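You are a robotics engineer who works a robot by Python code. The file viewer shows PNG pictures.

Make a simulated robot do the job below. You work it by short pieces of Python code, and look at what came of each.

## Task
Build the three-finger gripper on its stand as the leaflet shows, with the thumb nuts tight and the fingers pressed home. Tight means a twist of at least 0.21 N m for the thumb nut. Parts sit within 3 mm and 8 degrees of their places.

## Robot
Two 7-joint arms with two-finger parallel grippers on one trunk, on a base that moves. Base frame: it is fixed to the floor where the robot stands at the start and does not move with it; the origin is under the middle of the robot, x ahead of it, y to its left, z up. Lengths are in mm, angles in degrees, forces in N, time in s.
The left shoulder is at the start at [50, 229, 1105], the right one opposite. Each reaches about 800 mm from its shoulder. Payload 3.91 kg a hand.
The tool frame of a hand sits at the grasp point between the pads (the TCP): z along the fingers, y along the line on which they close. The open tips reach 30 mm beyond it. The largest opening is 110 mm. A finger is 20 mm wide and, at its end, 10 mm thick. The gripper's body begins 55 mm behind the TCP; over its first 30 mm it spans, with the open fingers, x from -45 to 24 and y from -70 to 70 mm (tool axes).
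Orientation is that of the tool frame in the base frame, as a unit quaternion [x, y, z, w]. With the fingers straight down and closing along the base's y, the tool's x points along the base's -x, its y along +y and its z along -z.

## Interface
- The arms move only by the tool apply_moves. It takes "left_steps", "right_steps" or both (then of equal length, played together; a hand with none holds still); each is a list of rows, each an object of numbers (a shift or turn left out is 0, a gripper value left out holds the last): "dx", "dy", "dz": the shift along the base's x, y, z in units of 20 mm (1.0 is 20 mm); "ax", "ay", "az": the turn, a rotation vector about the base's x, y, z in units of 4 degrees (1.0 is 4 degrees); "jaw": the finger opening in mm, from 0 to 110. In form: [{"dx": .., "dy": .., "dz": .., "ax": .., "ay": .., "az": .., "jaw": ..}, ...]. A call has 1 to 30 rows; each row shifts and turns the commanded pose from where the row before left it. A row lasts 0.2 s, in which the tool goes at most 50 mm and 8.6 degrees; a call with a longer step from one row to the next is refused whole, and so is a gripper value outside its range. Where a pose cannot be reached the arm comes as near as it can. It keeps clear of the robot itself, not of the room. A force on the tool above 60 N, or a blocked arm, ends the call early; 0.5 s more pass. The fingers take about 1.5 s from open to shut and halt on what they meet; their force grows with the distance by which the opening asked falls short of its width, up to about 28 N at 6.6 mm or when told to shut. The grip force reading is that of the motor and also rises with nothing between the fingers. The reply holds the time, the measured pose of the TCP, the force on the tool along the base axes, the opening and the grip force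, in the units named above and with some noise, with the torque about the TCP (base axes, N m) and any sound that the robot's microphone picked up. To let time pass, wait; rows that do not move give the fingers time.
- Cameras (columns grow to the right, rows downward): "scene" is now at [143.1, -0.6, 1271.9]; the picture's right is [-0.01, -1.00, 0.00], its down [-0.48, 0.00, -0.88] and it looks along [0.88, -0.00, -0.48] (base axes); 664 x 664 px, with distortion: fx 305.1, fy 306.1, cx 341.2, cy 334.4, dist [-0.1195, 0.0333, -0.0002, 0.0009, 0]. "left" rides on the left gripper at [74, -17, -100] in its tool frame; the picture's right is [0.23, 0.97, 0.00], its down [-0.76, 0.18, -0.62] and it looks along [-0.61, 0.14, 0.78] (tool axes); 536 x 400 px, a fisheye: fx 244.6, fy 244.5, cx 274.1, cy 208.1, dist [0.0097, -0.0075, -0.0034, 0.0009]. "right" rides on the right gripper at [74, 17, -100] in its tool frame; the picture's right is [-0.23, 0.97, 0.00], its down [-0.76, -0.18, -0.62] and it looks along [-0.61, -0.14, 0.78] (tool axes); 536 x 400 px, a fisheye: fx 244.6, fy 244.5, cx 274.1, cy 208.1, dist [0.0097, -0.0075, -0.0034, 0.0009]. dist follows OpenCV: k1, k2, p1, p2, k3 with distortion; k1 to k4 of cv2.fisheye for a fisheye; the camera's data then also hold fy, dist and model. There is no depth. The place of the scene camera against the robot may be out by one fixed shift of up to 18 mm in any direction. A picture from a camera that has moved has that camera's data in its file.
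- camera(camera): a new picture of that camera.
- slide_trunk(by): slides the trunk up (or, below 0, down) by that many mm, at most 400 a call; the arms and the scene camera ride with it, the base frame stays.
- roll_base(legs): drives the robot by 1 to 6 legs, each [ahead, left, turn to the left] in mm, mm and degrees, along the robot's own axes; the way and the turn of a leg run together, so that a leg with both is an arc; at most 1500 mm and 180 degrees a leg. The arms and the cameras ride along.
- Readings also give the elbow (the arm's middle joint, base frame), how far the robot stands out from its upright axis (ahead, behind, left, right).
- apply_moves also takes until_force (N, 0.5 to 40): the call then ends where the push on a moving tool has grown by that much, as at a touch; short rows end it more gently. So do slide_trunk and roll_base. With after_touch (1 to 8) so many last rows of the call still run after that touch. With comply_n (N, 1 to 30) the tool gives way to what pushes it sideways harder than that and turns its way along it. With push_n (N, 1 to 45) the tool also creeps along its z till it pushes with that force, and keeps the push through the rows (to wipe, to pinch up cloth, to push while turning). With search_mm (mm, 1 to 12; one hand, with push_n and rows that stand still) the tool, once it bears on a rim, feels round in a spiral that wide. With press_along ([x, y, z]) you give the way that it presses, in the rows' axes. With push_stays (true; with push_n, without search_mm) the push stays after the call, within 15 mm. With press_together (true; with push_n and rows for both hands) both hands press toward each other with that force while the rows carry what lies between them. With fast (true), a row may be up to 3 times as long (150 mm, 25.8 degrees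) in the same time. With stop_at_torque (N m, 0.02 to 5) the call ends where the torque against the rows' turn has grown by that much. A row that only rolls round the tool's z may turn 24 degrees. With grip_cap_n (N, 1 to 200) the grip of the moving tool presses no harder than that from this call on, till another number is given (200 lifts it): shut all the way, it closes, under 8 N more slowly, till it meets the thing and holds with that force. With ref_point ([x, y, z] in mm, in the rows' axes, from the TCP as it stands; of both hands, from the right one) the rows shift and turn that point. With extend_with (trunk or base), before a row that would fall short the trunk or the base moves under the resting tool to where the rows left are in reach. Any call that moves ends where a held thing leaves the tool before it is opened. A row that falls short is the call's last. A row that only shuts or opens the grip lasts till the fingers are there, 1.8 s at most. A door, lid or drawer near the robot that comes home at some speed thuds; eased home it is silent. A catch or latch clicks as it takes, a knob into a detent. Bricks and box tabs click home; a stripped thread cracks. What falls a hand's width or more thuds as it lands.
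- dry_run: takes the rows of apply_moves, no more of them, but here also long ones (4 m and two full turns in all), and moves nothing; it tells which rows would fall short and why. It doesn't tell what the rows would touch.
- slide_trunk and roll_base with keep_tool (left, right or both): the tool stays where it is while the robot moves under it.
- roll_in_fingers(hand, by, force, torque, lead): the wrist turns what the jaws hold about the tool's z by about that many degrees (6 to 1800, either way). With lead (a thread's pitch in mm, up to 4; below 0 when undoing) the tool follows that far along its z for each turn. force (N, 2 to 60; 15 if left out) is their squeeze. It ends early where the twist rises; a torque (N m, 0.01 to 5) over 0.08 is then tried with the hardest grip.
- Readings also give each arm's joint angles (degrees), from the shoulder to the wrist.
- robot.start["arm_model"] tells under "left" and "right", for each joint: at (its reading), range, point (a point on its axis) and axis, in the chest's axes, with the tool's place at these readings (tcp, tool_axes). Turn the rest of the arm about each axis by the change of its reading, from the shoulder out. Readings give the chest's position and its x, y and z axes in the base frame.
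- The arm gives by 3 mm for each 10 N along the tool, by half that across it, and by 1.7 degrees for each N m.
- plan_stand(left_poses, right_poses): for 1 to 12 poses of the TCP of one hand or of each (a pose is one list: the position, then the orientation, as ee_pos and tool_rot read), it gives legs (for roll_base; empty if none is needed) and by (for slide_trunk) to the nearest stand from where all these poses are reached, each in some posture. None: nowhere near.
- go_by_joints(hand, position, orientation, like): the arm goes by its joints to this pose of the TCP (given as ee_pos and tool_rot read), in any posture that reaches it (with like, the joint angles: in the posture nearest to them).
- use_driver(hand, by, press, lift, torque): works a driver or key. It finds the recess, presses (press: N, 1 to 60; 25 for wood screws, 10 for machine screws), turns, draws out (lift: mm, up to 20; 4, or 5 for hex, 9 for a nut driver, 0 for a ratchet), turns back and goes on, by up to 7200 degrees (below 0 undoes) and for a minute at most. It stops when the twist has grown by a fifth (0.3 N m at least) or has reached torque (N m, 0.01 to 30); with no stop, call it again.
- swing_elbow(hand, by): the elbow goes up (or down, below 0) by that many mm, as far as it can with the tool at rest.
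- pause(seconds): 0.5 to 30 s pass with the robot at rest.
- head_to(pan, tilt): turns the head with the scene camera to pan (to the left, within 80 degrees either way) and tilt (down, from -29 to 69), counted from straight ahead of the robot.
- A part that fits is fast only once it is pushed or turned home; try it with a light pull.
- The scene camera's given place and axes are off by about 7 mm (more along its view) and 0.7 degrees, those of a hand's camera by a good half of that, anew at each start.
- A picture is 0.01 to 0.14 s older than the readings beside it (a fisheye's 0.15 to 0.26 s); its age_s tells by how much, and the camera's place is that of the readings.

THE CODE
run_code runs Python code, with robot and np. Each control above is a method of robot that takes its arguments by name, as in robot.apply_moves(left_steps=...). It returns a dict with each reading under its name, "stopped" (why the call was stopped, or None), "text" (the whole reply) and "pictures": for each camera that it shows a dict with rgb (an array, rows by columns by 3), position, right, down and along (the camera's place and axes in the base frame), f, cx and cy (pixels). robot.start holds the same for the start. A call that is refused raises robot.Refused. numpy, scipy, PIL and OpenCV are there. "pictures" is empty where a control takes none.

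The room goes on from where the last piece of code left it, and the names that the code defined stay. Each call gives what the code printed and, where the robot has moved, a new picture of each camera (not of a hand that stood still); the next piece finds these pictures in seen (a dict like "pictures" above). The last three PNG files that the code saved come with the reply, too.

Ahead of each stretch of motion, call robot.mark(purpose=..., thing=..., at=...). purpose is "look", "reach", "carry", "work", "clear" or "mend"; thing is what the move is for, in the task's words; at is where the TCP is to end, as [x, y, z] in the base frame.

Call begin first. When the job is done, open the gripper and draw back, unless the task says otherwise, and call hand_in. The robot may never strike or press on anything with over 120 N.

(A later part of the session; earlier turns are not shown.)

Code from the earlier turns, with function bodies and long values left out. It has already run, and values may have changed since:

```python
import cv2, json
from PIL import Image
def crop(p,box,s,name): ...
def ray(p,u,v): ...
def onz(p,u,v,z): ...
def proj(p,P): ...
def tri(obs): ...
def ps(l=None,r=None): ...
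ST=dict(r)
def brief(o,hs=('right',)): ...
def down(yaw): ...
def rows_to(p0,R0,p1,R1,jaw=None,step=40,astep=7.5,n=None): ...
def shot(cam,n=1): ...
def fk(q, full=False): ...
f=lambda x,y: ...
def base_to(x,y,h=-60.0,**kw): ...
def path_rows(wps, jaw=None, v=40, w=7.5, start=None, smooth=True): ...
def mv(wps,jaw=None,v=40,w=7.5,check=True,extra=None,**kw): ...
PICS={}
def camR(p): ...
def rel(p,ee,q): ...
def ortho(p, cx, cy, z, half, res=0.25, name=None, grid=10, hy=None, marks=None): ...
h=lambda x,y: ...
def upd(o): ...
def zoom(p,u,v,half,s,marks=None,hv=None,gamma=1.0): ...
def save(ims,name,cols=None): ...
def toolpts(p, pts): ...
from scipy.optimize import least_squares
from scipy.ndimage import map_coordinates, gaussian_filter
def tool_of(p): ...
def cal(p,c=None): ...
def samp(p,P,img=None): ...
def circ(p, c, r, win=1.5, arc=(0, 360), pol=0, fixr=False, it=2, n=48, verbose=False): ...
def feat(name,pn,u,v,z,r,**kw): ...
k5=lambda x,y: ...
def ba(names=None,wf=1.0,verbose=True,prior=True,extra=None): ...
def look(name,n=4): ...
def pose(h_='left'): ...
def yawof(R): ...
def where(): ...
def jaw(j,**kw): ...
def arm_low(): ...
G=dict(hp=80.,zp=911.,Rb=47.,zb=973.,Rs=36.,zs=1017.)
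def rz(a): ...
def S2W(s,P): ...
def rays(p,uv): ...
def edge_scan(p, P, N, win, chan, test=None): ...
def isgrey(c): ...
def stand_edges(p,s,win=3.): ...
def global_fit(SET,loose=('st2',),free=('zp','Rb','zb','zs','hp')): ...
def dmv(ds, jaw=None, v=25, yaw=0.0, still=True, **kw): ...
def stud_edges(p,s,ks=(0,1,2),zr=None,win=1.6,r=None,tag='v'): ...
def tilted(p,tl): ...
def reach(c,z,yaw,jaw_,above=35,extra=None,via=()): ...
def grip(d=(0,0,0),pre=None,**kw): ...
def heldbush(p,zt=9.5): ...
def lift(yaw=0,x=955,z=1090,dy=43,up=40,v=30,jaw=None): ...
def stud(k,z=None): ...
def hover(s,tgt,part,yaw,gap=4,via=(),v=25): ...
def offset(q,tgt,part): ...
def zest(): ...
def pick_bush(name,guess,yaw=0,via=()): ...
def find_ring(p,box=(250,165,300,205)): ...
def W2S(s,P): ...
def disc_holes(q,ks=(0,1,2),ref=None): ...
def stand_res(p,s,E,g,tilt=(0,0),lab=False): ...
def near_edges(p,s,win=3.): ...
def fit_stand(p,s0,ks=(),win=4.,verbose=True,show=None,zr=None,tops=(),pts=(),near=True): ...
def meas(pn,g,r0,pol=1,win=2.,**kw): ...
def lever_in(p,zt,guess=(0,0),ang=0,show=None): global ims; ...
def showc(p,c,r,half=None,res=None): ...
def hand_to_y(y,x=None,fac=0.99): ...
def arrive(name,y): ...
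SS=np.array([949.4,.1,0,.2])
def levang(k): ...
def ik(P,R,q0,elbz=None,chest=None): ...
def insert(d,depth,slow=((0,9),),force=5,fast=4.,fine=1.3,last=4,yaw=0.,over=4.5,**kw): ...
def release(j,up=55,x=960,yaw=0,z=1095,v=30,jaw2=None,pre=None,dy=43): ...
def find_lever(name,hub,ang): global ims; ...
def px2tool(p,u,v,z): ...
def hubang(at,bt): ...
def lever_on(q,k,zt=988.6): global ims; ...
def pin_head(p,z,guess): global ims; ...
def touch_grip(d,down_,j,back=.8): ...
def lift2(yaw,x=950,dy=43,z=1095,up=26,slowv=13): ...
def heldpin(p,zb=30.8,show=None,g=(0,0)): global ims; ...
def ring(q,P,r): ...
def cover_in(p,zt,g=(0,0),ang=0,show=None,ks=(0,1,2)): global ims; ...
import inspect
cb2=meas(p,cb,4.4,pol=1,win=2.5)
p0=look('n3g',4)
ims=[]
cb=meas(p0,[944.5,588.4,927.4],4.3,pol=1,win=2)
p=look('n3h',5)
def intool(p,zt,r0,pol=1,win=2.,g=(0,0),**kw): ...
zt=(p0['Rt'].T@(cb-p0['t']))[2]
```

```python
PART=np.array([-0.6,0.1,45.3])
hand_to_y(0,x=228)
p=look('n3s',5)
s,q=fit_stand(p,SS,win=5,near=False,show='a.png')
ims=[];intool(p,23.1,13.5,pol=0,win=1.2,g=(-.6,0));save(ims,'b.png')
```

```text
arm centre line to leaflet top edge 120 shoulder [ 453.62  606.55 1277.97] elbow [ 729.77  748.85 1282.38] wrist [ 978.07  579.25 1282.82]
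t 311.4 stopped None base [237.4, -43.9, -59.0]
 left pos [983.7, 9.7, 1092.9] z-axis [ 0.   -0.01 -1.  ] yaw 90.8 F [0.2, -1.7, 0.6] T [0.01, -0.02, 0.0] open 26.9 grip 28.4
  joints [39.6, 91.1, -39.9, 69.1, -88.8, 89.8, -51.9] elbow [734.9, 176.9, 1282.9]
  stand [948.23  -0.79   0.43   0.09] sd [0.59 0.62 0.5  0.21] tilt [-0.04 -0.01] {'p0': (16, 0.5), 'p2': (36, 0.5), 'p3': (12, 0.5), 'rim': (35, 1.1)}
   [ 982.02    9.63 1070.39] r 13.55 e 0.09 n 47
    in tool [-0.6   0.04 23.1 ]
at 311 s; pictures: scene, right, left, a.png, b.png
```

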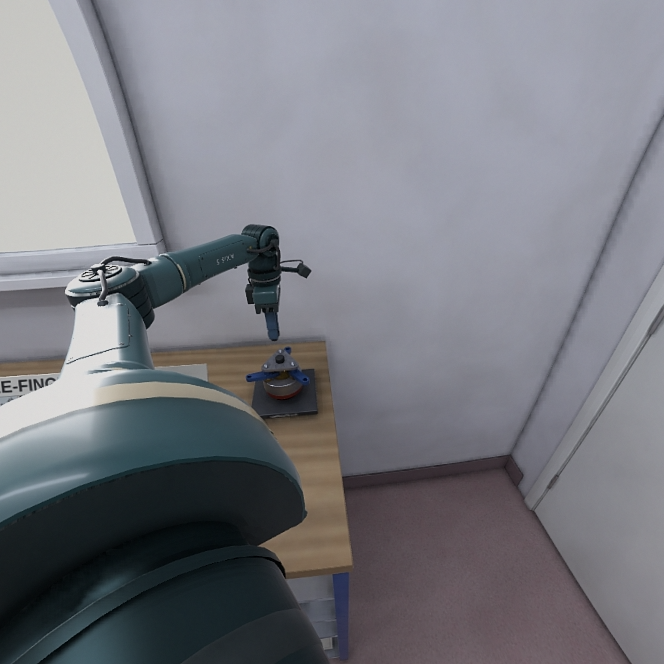

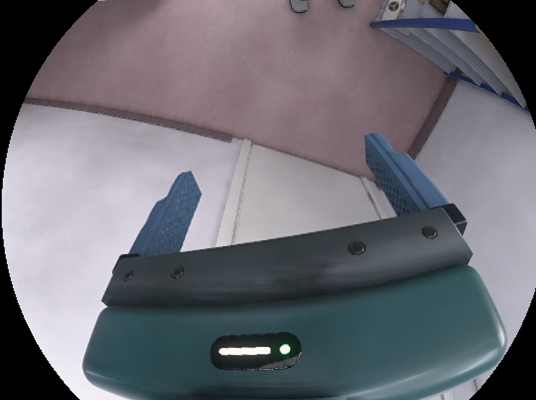

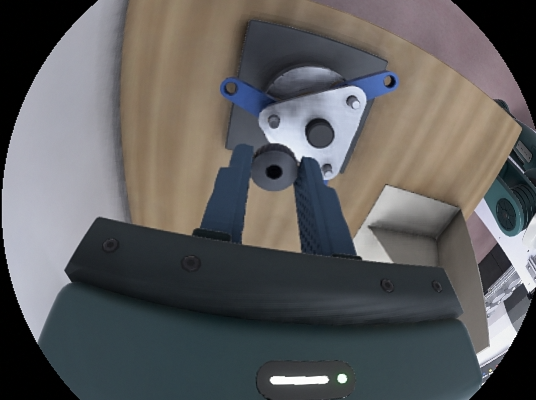

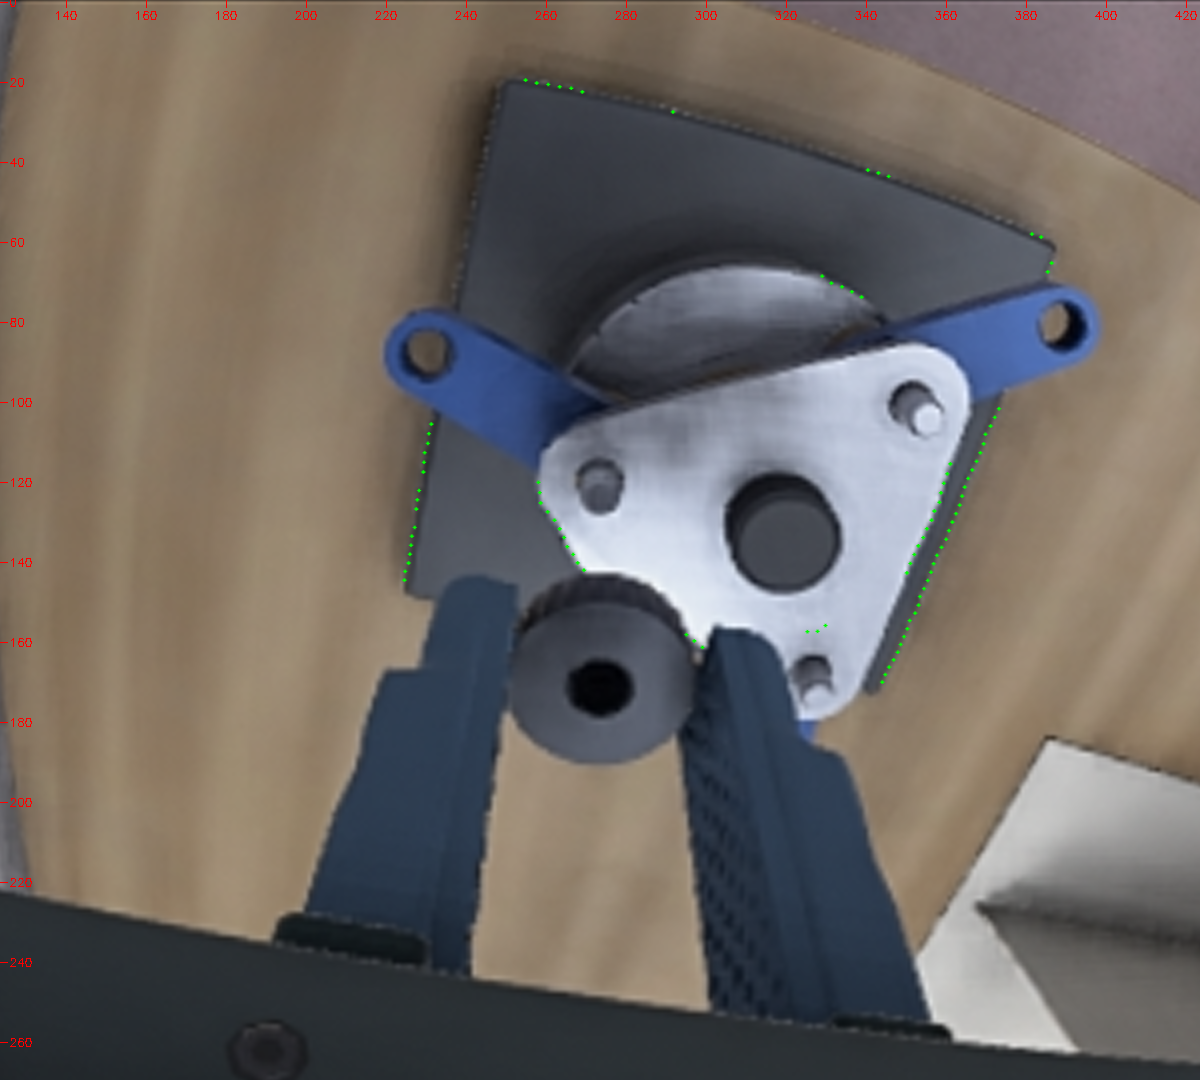

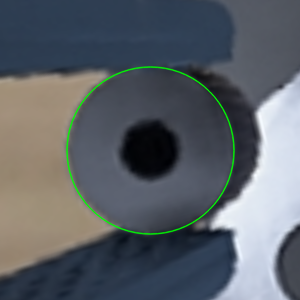

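```python
ZC=1008.2
def cover_outline(rc,n_=14):
    P=[];N=[]
    for k in range(3):
        c=rz(120*k)@[36,0,0];c2=rz(120*k+120)@[36,0,0]
        for a in np.linspace(-56,56,n_):
            n=rz(120*k+a)@[1,0,0];P.append(c+rc*n);N.append(n)
        n=rz(120*k+60)@[1,0,0]
        for f in np.linspace(.03,.97,22): P.append(c*(1-f)+c2*f+rc*n);N.append(n)
    P=np.array(P);P[:,2]=ZC
    return P,np.array(N)
def cover_sd(X):
    # signed distance to the stud triangle
    V=np.array([(rz(120*k)@[36,0,0])[:2] for k in range(3)]);d=[]
    for k in range(3):
        a,b=V[k],V[(k+1)%3];f=np.clip((X-a)@(b-a)/((b-a)@(b-a)),0,1);d.append(np.linalg.norm(X-a-f[:,None]*(b-a),axis=1))
    return np.min(d,0)
def handmask(p,rad=15,zt=(22,46)):
    m=np.zeros(p['rgb'].shape[:2],np.uint8);h=p['jaw']/2
    T=lambda X:proj(p,(p['Rt']@np.array(X,float).T).T+p['t'])
    for sg in (-1,1):
        X=[[x,sg*(h+y),z] for x in(-12,12) for y,z in((-1.5,32),(12,32),(18,10),(24,-50),(-1.5,-50))]
        cv2.fillConvexPoly(m,cv2.convexHull(T(X).astype(np.int32)),1)
    if rad:
        X=[[rad*np.cos(a),rad*np.sin(a),z] for a in np.arange(0,6.3,.3) for z in zt]
        cv2.fillConvexPoly(m,cv2.convexHull(T(X).astype(np.int32)),1)
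    m[228:]=1
    return cv2.dilate(m,np.ones((3,3),np.uint8))
def cover_edges(q,s,rc,win,mask,occ=()):
    P,N=cover_outline(rc);W=S2W(s,P);Nw=N@rz(s[3]).T
    ts=np.linspace(-win,win,41);Q=W[:,None]+Nw[:,None]*ts[None,:,None]
    uv=proj(q,Q.reshape(-1,3)).reshape(len(P),41,2)
    I=np.stack([map_coordinates(q['rgb'][...,c].astype(float),[uv[...,1],uv[...,0]],order=3,mode='nearest') for c in range(3)],-1)
    g=-np.gradient(I[...,0],axis=1);j=g.argmax(1);i=np.arange(len(P))
    m=mask.copy()
    for c,r,z0,z1 in occ:
        X=[[c[0]+r*np.cos(a),c[1]+r*np.sin(a),z] for a in np.arange(0,6.3,.3) for z in (z0,z1)]
        cv2.fillConvexPoly(m,cv2.convexHull(proj(q,S2W(s,X)).astype(np.int32)),1)
    iu=np.clip(uv.round().astype(int),0,[535,399])
    ok=(j>2)&(j<38)&(g[i,j]/(2*win/40)>14)&(m[iu[...,1],iu[...,0]].max(1)==0)
    return uv[i,j][ok]
def onplane(q,uv,z): return np.array([onz(q,u,v,z) for u,v in uv])
for nm,s0,rad in (('cov_done',[950.38,-.82,-.31,.09],0),('n3s',[948.23,-.79,.43,.09],15)):
    p=PICS[nm];m=handmask(p,rad,(22,35));s0=np.array(s0);x=np.array([s0[0],s0[1],s0[3],12.])
    for w in (3,1.6):
        s1=np.array([x[0],x[1],s0[2],x[2]]);e=cover_edges(p,s1,x[3],w,m);X=onplane(p,e,ZC+s0[2])
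        f=lambda x:cover_sd(((X-[x[0],x[1],0])@rz(x[2]))[:,:2])-x[3]
        x=least_squares(f,x,loss='cauchy',f_scale=.2).x
    print(nm,x,len(e),np.median(np.abs(f(x))),'stand',s0)
    im=zoom(p,290,135,80,6,e,hv=70);ims=[im] if nm=='cov_done' else ims+[im]
save(ims,'a.png')
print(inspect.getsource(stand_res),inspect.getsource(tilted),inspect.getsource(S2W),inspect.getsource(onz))
```

```text
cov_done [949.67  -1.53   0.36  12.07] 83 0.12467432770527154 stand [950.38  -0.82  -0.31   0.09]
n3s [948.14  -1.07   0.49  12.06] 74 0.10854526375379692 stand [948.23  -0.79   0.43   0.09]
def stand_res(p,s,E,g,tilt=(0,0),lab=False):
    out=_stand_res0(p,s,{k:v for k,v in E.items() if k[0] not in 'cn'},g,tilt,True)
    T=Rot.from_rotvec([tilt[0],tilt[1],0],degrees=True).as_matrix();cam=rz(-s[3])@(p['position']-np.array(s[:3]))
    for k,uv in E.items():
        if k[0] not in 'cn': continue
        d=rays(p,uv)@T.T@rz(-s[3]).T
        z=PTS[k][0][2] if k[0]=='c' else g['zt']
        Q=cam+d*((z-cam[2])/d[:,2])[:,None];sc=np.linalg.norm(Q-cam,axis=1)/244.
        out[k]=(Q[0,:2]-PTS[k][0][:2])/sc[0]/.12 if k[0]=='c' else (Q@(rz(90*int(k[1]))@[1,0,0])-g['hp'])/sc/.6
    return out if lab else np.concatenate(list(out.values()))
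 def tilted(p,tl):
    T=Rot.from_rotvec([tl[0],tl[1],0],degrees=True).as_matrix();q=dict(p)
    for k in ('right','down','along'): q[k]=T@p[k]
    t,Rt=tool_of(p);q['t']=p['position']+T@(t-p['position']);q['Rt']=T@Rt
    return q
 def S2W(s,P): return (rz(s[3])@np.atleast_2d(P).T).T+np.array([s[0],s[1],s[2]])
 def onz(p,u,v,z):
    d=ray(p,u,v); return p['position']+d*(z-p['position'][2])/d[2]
at 311 s; pictures: a.png
```

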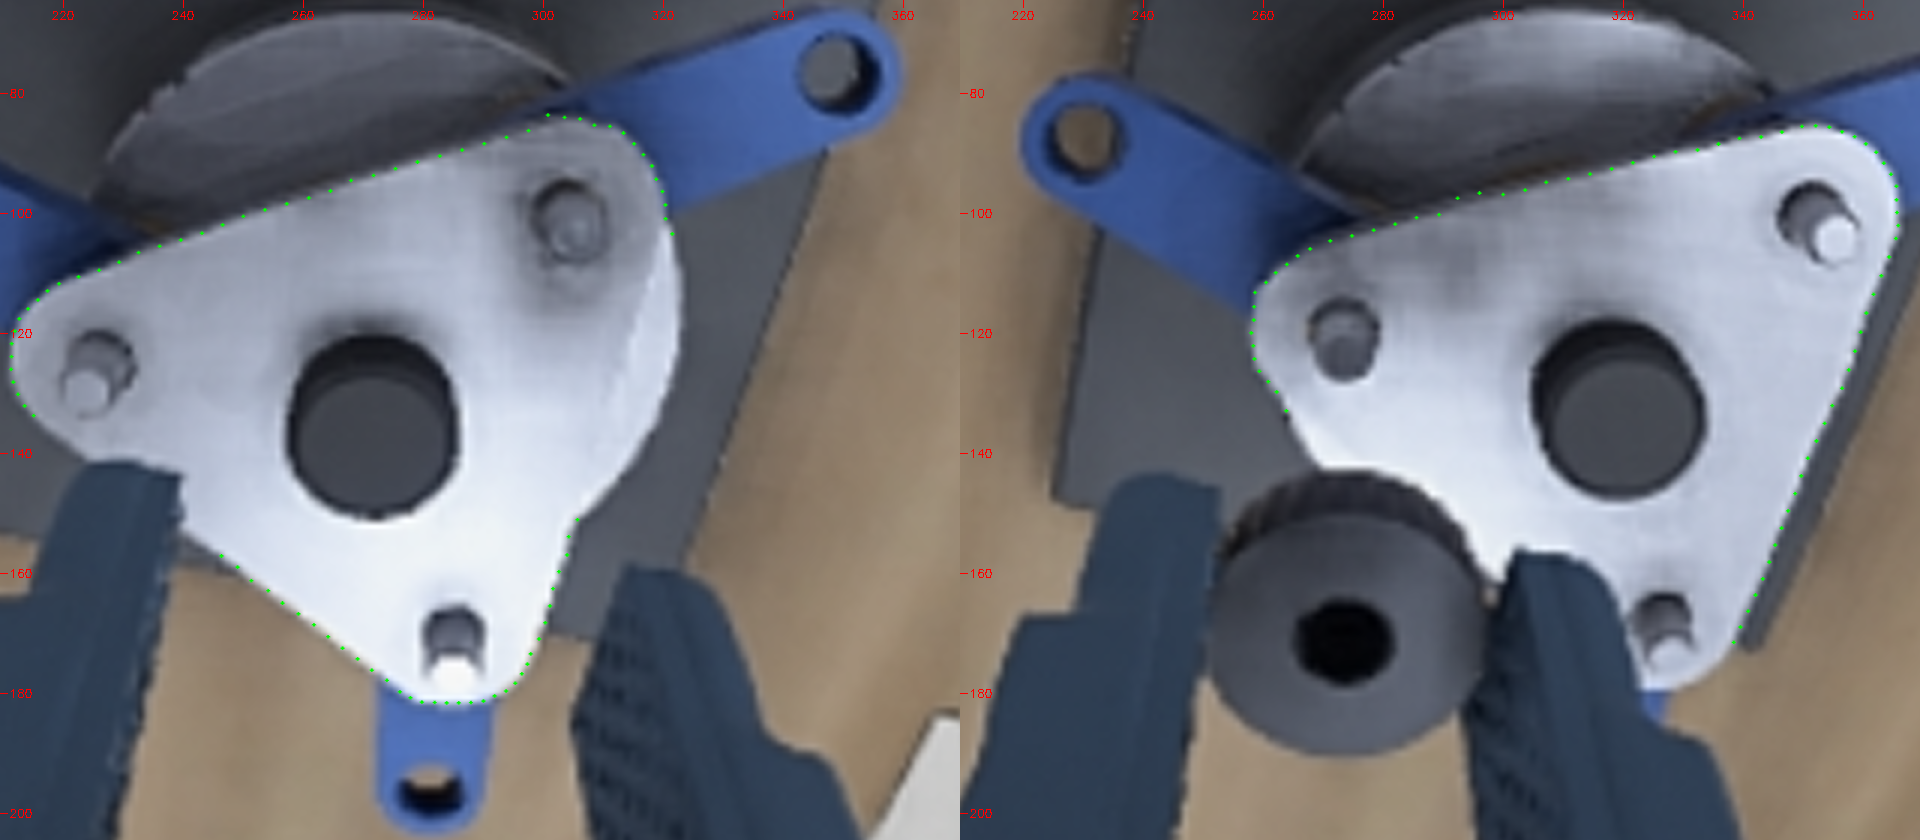

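```python
RC=12.06;COFF=np.array([-.2,-.2,.25])
def fit_cov(p,s0,rad=15,zt=(22,35),occ=(),win=4,show=None,plate=True):
    s=np.array(s0,float)[:4];tl=np.zeros(2);m=handmask(p,rad,zt)
    for w in (win,2.2,1.4):
        q=tilted(p,tl);e=cover_edges(q,s,RC,w,m,occ)
        E={k:v for k,v in stand_edges(q,s,max(w,2)).items() if k[0]=='p'} if plate else {}
        def f_(x):
            qq=tilted(p,x[4:]);d=rays(qq,e);X=qq['position']+d*((ZC+x[2]-qq['position'][2])/d[:,2])[:,None]
            L=((X-[x[0],x[1],0])@rz(x[3])-[COFF[0],COFF[1],0])@rz(COFF[2])
            r=[(cover_sd(L[:,:2])-RC)/.25]
            if E: r+=[v*.4 for v in stand_res(p,x[:4],E,G,x[4:],True).values()]
            return np.concatenate(r+[[x[2]/.9,x[4]/.12,x[5]/.12,(x[3]-.15)/.3]])
        o=least_squares(f_,np.concatenate([s,tl]),loss='cauchy');s=o.x[:4];tl=o.x[4:]
    sd=np.sqrt(np.diag(np.linalg.inv(o.jac.T@o.jac)))
    print('  stand',s,'sd',sd[:4],'tilt',tl,'n',len(e),'res %.2f'%(np.median(np.abs(o.fun[:len(e)]))*.25),{k:len(v) for k,v in E.items()})
    q=tilted(p,tl);q['s']=s
    if show:
        mk=np.concatenate([e]+list(E.values())+[ring(q,stud(k),3) for k in range(3)])
        Image.fromarray(zoom(p,280,135,130,5,mk,hv=110)).save(show)
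    return s,q
ims=[]
for nm,rad in (('cov_done',0),('n3s',15)):
    s,q=fit_cov(PICS[nm],SS,rad)
    for k in range(3):
        c=meas(q,S2W(s,stud(k,1018.4))[0],3.1,pol=0,win=1.);print('   stud',k,W2S(s,c)-stud(k,1018.4))
save(ims,'b.png')
hover(s,stud(0),PART,90,gap=4)
p=look('n3t',5)
s,q=fit_cov(p,s,show='a.png');d=offset(q,stud(0),PART)
```

```text
stand [950.11  -1.67  -0.47   0.13] sd [0.27 0.36 0.26 0.09] tilt [-0.11 -0.08] n 83 res 0.10 {'p0': 29, 'p1': 11, 'p2': 33, 'p3': 14}
   [ 986.04   -1.64 1017.93] r 2.73 e 0.05 n 42
   stud 0 [[-0.06 -0.05  0.  ]]
   [ 932.03   29.49 1017.93] r 2.94 e 0.10 n 42
   stud 1 [[-0.01  0.03  0.  ]]
   [ 931.86  -33.25 1017.93] r 3.59 e 0.15 n 39
   stud 2 [[-0.32 -0.36  0.  ]]
  stand [948.49  -1.28   0.27   0.14] sd [0.29 0.55 0.29 0.11] tilt [-0.13 -0.05] n 74 res 0.11 {'p0': 16, 'p2': 36, 'p3': 12}
   [ 984.05   -1.01 1018.67] r 3.17 e 0.13 n 40
   stud 0 [[-0.43  0.19  0.  ]]
   [ 930.42   29.57 1018.67] r 2.90 e 0.10 n 40
   stud 1 [[ 0.01 -0.28  0.  ]]
   [ 930.39  -32.48 1018.67] r 2.78 e 0.09 n 48
   stud 2 [[-0.18  0.03  0.  ]]
t 312.4 stopped None base [237.4, -44.2, -59.0]
 left pos [985.3, -2.3, 1067.4] z-axis [-0.  0. -1.] yaw 90.3 F [0.2, -0.7, 0.6] T [0.0, 0.0, 0.03] open 26.9 grip 28.7
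  joints [38.6, 88.2, -40.4, 68.1, -90.8, 87.8, -51.6] elbow [737.6, 167.9, 1269.4]
  > left joints allow a turn about the tool's z of: [120.0, -220.0]
  stand [949.74   0.24  -0.45   0.33] sd [0.47 0.31 0.49 0.13] tilt [-0.04  0.01] n 59 res 0.08 {'p0': 16, 'p3': 13}
  offset to target [ 0.14  1.34 -4.46] tool yaw rel 89.97 lean [-0.04  0.08]
at 312 s; pictures: scene, left, b.png, a.png
```

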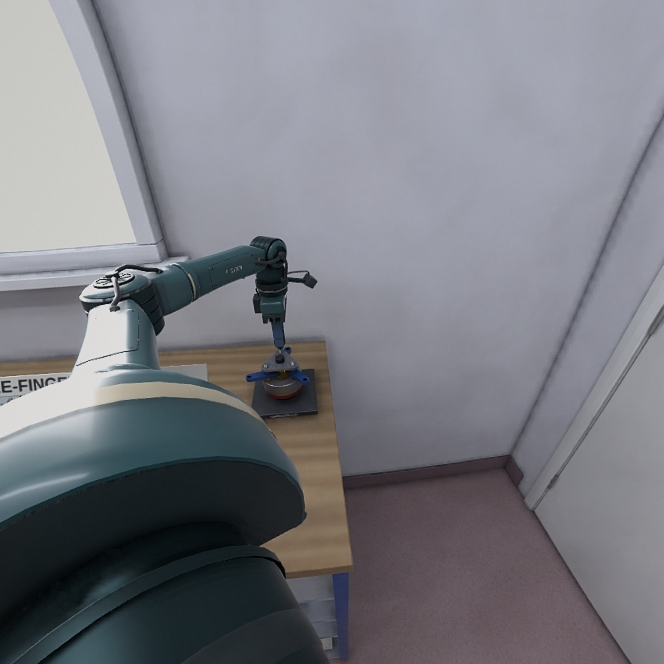

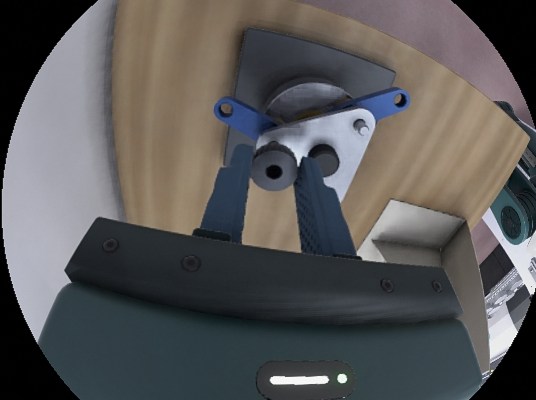

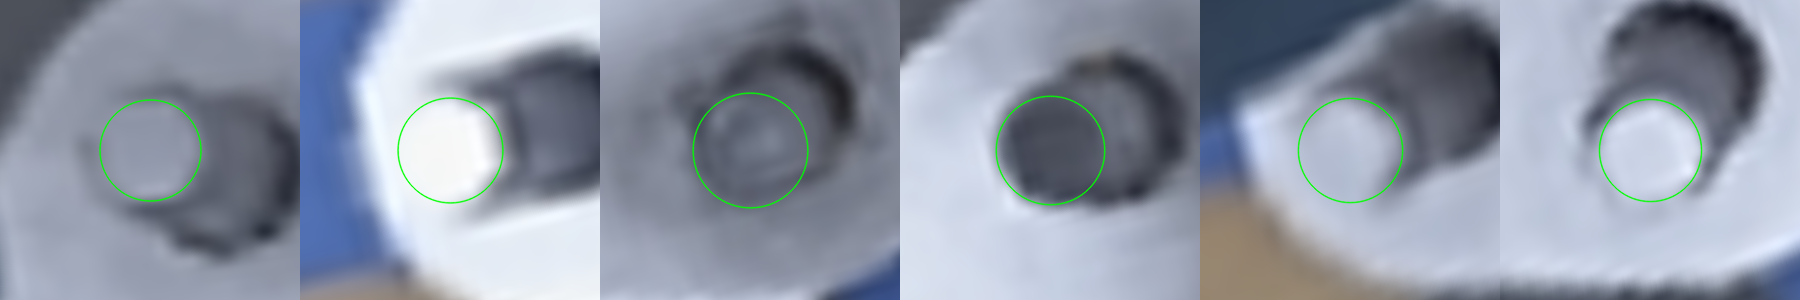

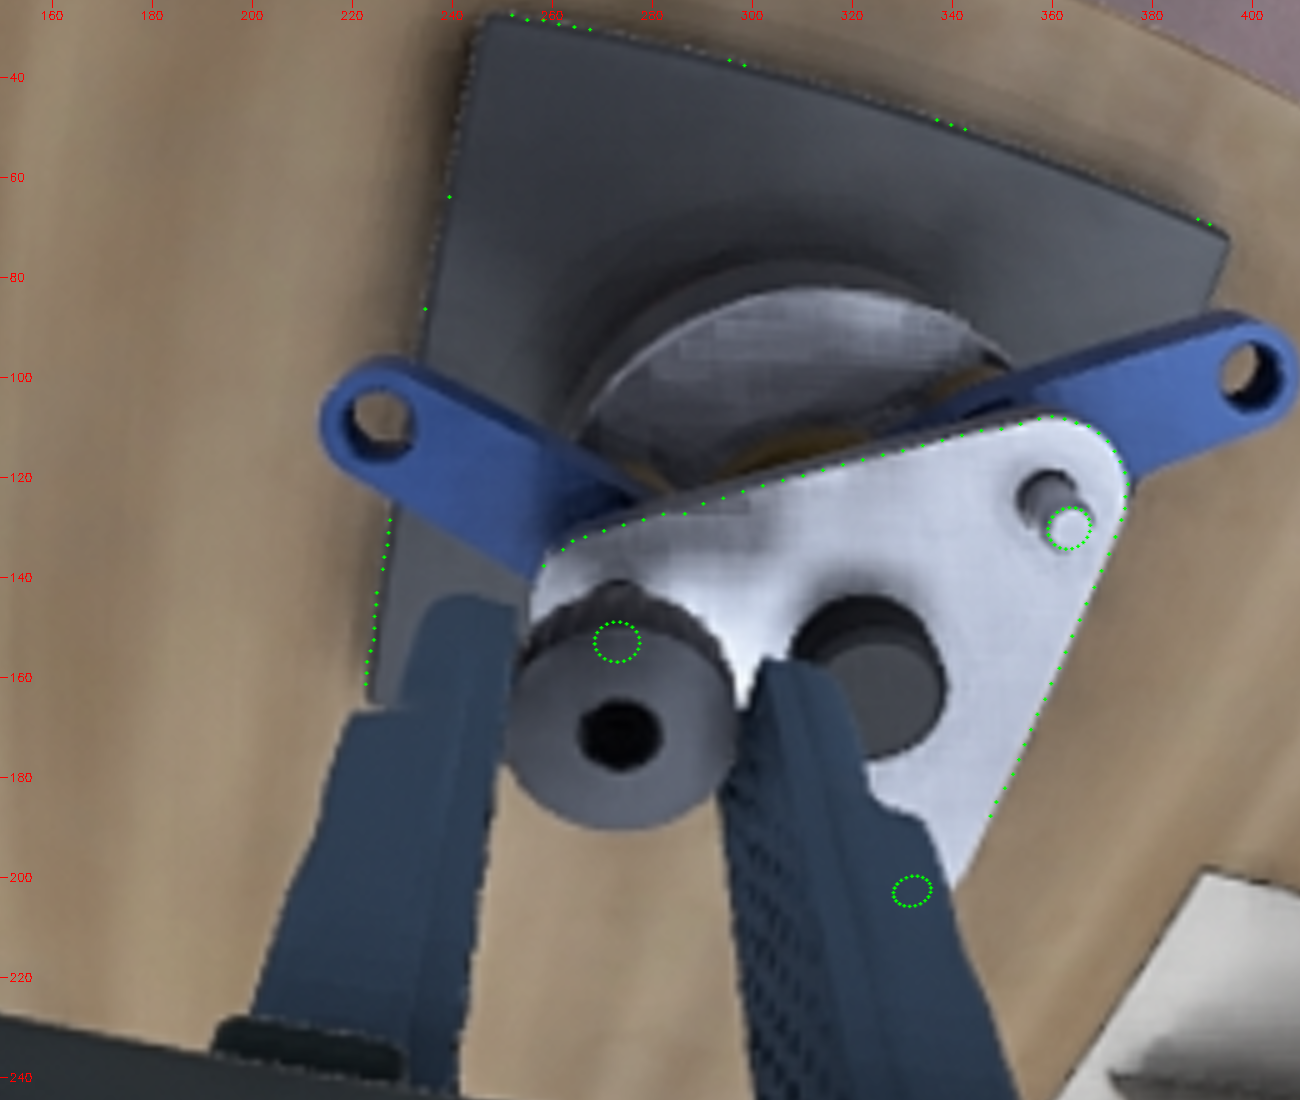

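```python
def setdown(d,maxd,force=3,step=1.0,first=0,yaw=0.):
    rows=[dict(dx=float(d[0]/20),dy=float(d[1]/20),dz=float(-(.4+first)/20),az=float(yaw/4)),dict(dz=-.04)];done=1.2+first
    while done<maxd: rows.append(dict(dz=-step/20));done+=step
    o=upd(robot.apply_moves(left_steps=rows,until_force=force));brief(o,('left',));return o
setdown([d[0],d[1]+.1],13)
o=upd(robot.pause(seconds=.5));print(o['left_mean force'] if 'left_mean force' in o else o['left_contact_force'])
p=look('n3u',5)
s,q=fit_cov(p,s,show='a.png');d=offset(q,stud(0),PART)
ims=[];intool(p,23.1,13.5,pol=0,win=1.2,g=(-.6,0));save(ims,'b.png')
```

```text
t 315.4 stopped stopped in row 13 (left hand): the force on the tool changed by as much as was asked; the commanded pose now lies on the row's line, as far along as the tool got base [237.4, -44.2, -59.0]
 left pos [986.0, -0.3, 1058.0] z-axis [-0.  0. -1.] yaw 90.3 F [-3.0, 0.1, 0.1] T [0.01, 0.09, 0.01] open 26.9 grip 28.3
  joints [37.6, 87.9, -41.0, 67.6, -90.3, 86.4, -51.9] elbow [738.4, 167.7, 1267.5]
  > left joints allow a turn about the tool's z of: [120.0, -220.0]
  > stopped in row 13 (left hand): the force on the tool changed by as much as was asked; the commanded pose now lies on the row's line, as far along as the tool got
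[-2.9, 0.89, -0.15]
  stand [949.22   0.29  -0.1    0.27] sd [0.51 0.31 0.54 0.14] tilt [-0.04  0.03] n 52 res 0.09 {'p0': 7, 'p3': 10}
  offset to target [0.17 0.2  5.31] tool yaw rel 90.03 lean [-0.18  0.1 ]
   [ 985.27    0.28 1035.22] r 13.58 e 0.09 n 47
    in tool [-0.58  0.02 23.1 ]
at 316 s; pictures: scene, left, a.png, b.png
```

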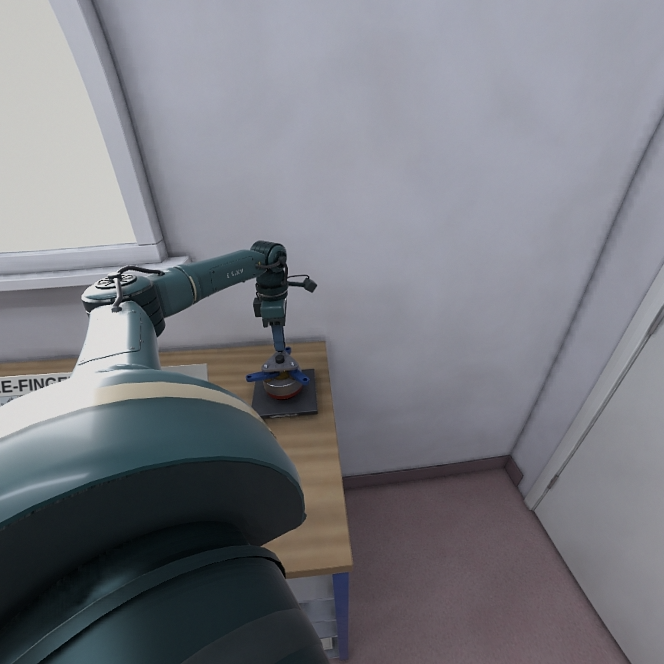

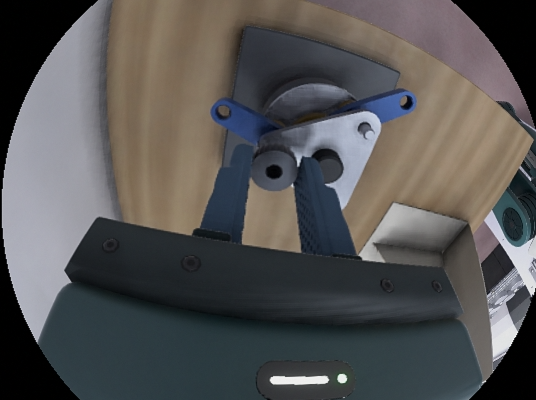

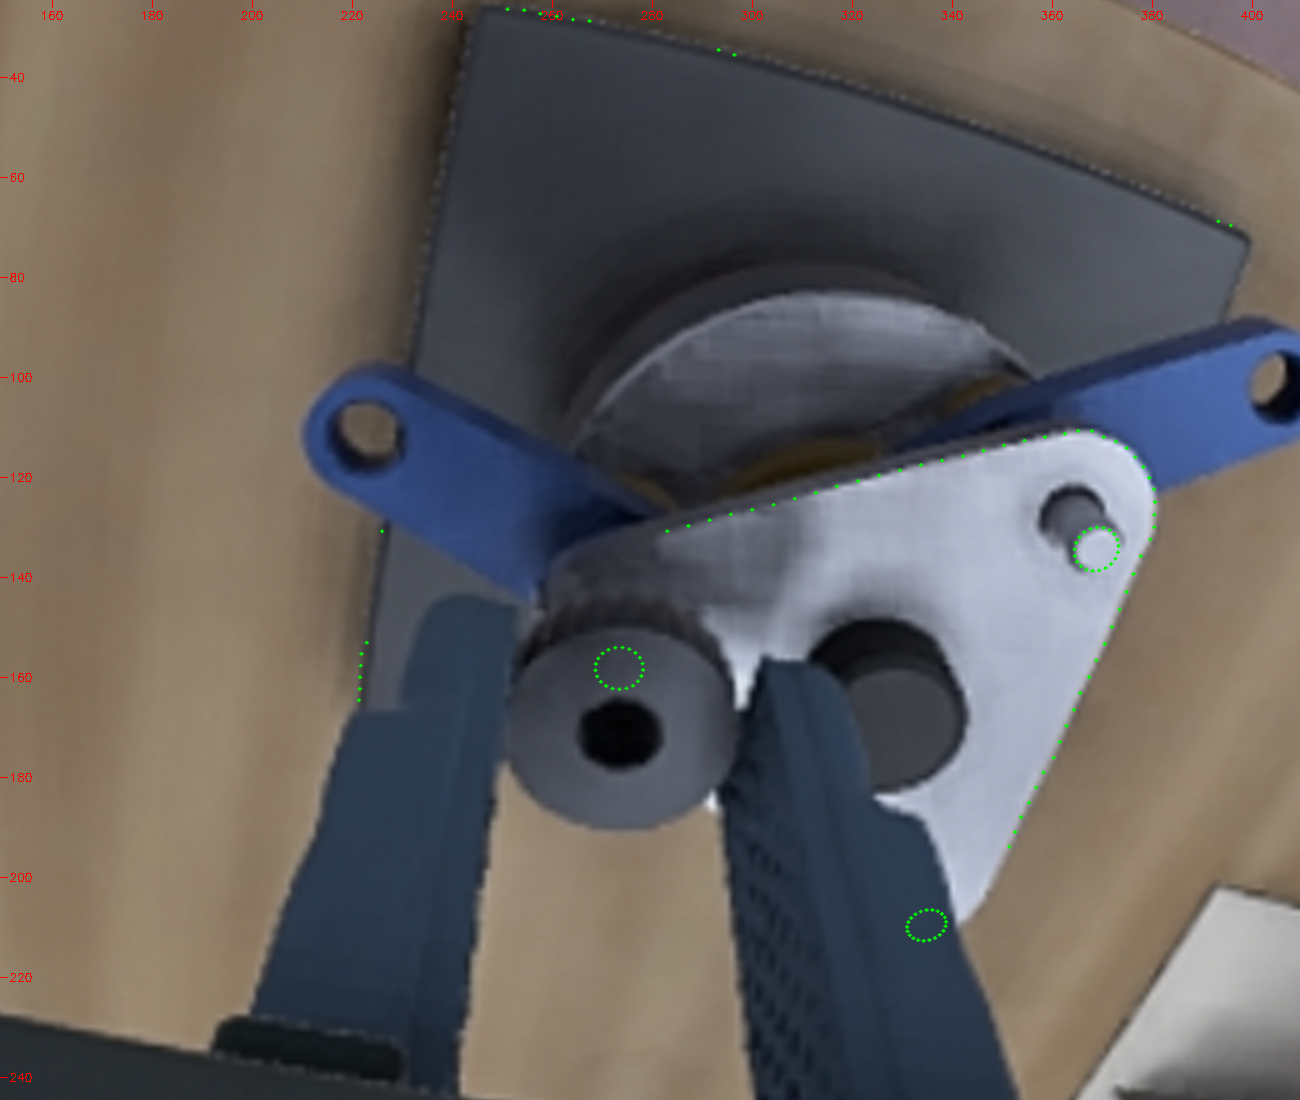

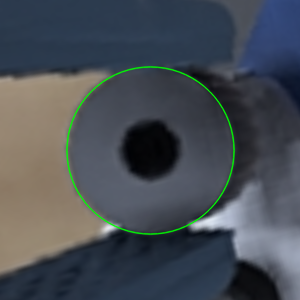

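```python
rows=[dict(dx=-.022,dy=.005,dz=-.02)]+[dict(dz=-.035) for i in range(8)]
o=upd(robot.apply_moves(left_steps=rows,until_force=4));brief(o,('left',))
o=upd(robot.pause(seconds=.5));print(o['left_mean force'],o['left_torque'])
p=look('n3v',5)
s,q=fit_cov(p,s);d=offset(q,stud(0),PART)
ims=[];intool(p,23.1,13.5,pol=0,win=1.2,g=(-.6,0))
```

```text
t 317.4 stopped stopped in row 5 (left hand): the force on the tool changed by as much as was asked; the commanded pose now lies on the row's line, as far along as the tool got base [237.4, -44.2, -59.0]
 left pos [986.0, -0.3, 1058.0] z-axis [-0.  0. -1.] yaw 90.3 F [-2.8, 0.4, 0.3] T [0.0, 0.1, 0.01] open 26.9 grip 27.8
  joints [37.6, 87.9, -41.0, 67.6, -90.3, 86.4, -51.9] elbow [738.4, 167.7, 1267.5]
  > left joints allow a turn about the tool's z of: [120.0, -220.0]
  > stopped in row 5 (left hand): the force on the tool changed by as much as was asked; the commanded pose now lies on the row's line, as far along as the tool got
[-2.81, -0.03, -0.18] [0.0, 0.09, -0.01]
  stand [949.3    0.24   0.03   0.3 ] sd [0.51 0.31 0.5  0.14] tilt [-0.05  0.03] n 52 res 0.07 {'p0': 8, 'p3': 12}
  offset to target [0.23 0.21 5.47] tool yaw rel 89.99 lean [-0.18  0.08]
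   [ 985.32    0.25 1035.21] r 13.57 e 0.09 n 47
    in tool [-0.55 -0.   23.1 ]
at 318 s; pictures: scene
```

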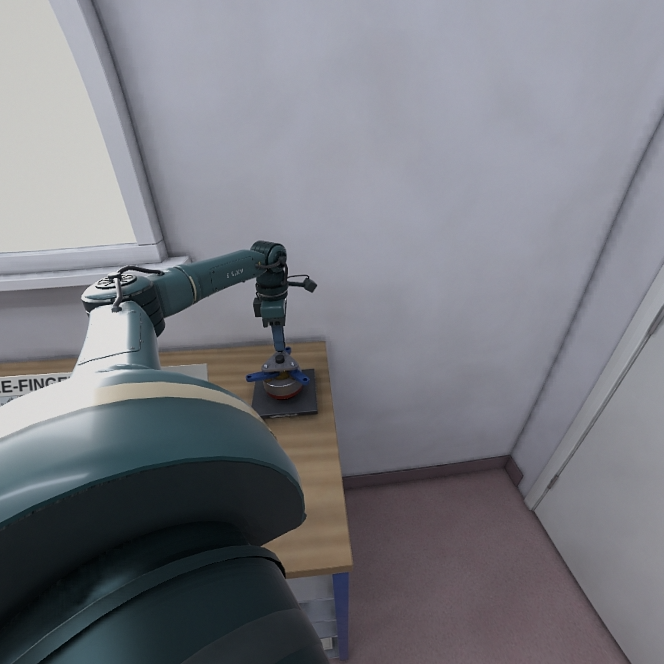

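```python
robot.mark(purpose='work',thing='thumb nut',at=[985.5,0,1053])
o=upd(robot.roll_in_fingers(hand='left',by=1800,force=15,torque=0.32,lead=1.25));print(o['text'])
o=upd(robot.pause(seconds=.5))
p=look('n3w',5)
s,q=fit_cov(p,s,show='a.png');d=offset(q,stud(0),[0,0,30])
```

```text
t: 384.8
left_ee_pos: [985.7, 1.6, 1054.6]
left_tool_rot: [0.089, 0.996, -0.002, 0.001]
left_contact_force: [0.8, -1.3, -0.7]
left_mean force: [0.04, -0.42, 0.02]
left_torque: [0.04, 0.02, 0.0]
left_opening: 42.6
left_grasp_force: 0.1
left_joint angles: [23.9, 88.1, -28.0, 68.1, -90.0, 85.3, -152.2]
left_elbow: [736.6, 169.5, 1268.4]
right_ee_pos: [128.4, -481.9, 1332.6]
right_tool_rot: [0.492, 0.871, 0.001, 0.0]
right_contact_force: [0.2, -0.1, 0.0]
right_mean force: [-0.28, -0.07, 0.02]
right_torque: [-0.02, 0.02, -0.02]
right_opening: 110.0
right_grasp_force: 0.0
right_joint angles: [146.4, 68.0, -107.0, 112.1, -56.1, 114.6, -131.5]
right_elbow: [-132.9, -419.6, 1386.2]
trunk travel left (down, up): [-499.0, 4.0]
robot x, y, heading: [237.4, -44.2, -59.0]
stands out: [405.0, 295.0, 720.0, 576.0]
chest position: [238.9, -45.1, 1279.6]
chest axes: [[0.5153, -0.857, 0.0], [0.857, 0.5153, 0.0], [0.0, 0.0, 1.0]]
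head pan, tilt: [52.0, 32.9]
fingers rolled: 1180.0
strokes: 8
  stand [949.71   0.05   1.12   0.13] sd [0.26 0.21 0.19 0.09] tilt [-0.07 -0.1 ] n 60 res 0.09 {'p0': 25, 'p1': 39, 'p3': 36}
  offset to target [-0.14  0.06 -5.94] tool yaw rel -10.25 lean [ 0.36 -0.25]
at 385 s; pictures: scene, left, a.png
```

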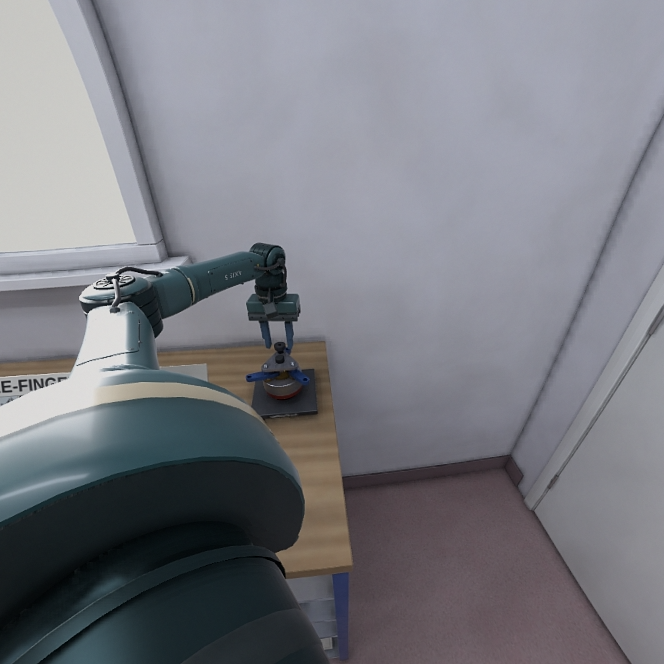

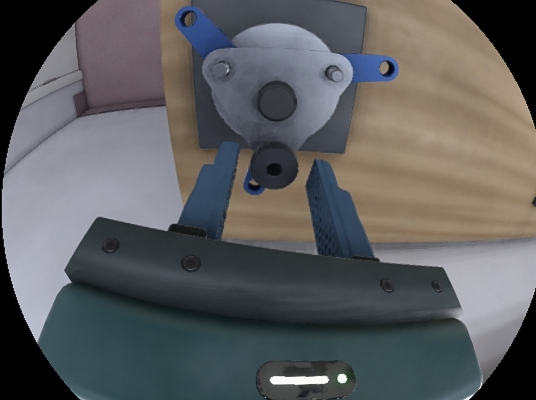

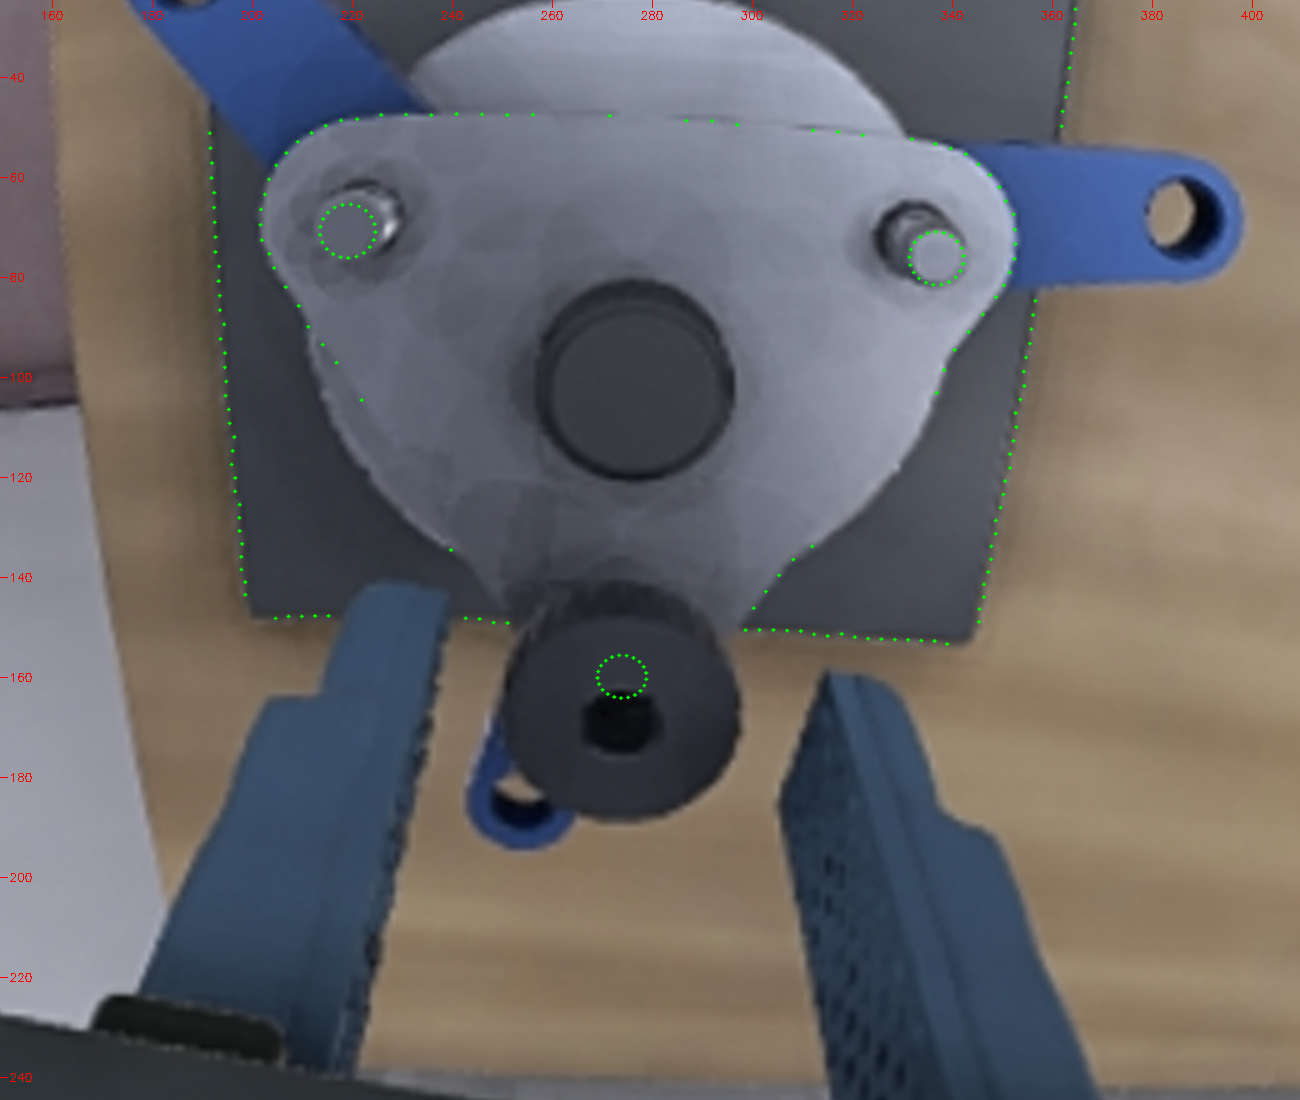

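```python
def nut_z(q,k,z0,arc=(0,360)):
    s=q['s'];c=meas(q,S2W(s,stud(k,z0))[0],13.55,pol=0,win=1.5,arc=arc)
    cb=meas(q,c,4.4,pol=1,win=1.2)
    out=[]
    for cc in (c,cb):
        a=S2W(s,stud(k,0))[0];dv=cc-q['position'];f=((a-q['position'])[:2]@dv[:2])/(dv[:2]@dv[:2]);X=q['position']+f*dv
        out.append(W2S(s,X)[0]-stud(k,0))
    print('   nut top by rim',out[0],'by bore',out[1]);return out[0][2]
ims=[]
nut_z(q,0,1030.5);save(ims,'b.png')
print([k for k in ST.keys()][-6:])
```

```text
[ 985.45   -0.03 1031.62] r 13.70 e 0.17 n 43
   [ 985.19   -0.05 1031.62] r 4.35 e 0.13 n 46
   nut top by rim [   0.01   -0.14 1030.05] by bore [   0.01   -0.15 1029.6 ]
['a touch in row 10; it went on from row 14', 'stopped in row 18 (left hand)', 'stopped in row 13 (left hand)', 'stopped in row 5 (left hand)', 'fingers rolled', 'strokes']
at 385 s; pictures: b.png
```

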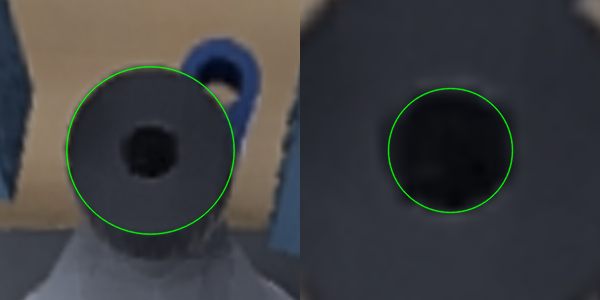

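```python
o=upd(robot.roll_in_fingers(hand='left',by=540,force=15,torque=0.32,lead=1.5));brief(o,('left',));RO=o
o=upd(robot.pause(seconds=.5))
p=look('n3x',5)
s,q=fit_cov(p,s,show='a.png');d=offset(q,stud(0),[0,0,30])
ims=[];nut_z(q,0,1030.)
```

```text
t 418.4 stopped it turns too hard, or the strokes slip, at about 0.27 N m base [237.4, -44.2, -59.0]
 left pos [986.2, 1.2, 1052.0] z-axis [ 0. -0. -1.] yaw 45.2 F [0.6, 0.2, -0.5] T [-0.01, -0.05, -0.01] open 41.5 grip 0.1
  joints [23.0, 87.7, -26.7, 67.6, -90.4, 85.6, -97.3] elbow [738.7, 169.5, 1267.4]
  > fingers rolled: 286.0
  > strokes: 4
  > stopped: it turns too hard, or the strokes slip, at about 0.27 N m
  stand [949.45   2.16   0.05   0.02] sd [0.21 0.22 0.18 0.1 ] tilt [ 0.06 -0.18] n 64 res 0.08 {'p0': 18, 'p1': 13, 'p2': 38, 'p3': 32}
  offset to target [-0.67 -0.28 -4.51] tool yaw rel 45.11 lean [ 0.16 -0.04]
   [ 985.32    1.63 1030.05] r 13.64 e 0.12 n 46
   [ 984.96    1.6  1030.05] r 4.54 e 0.13 n 46
   nut top by rim [   0.15   -0.09 1029.09] by bore [  -0.1     0.06 1028.71]
at 419 s; pictures: scene, left, a.png
```

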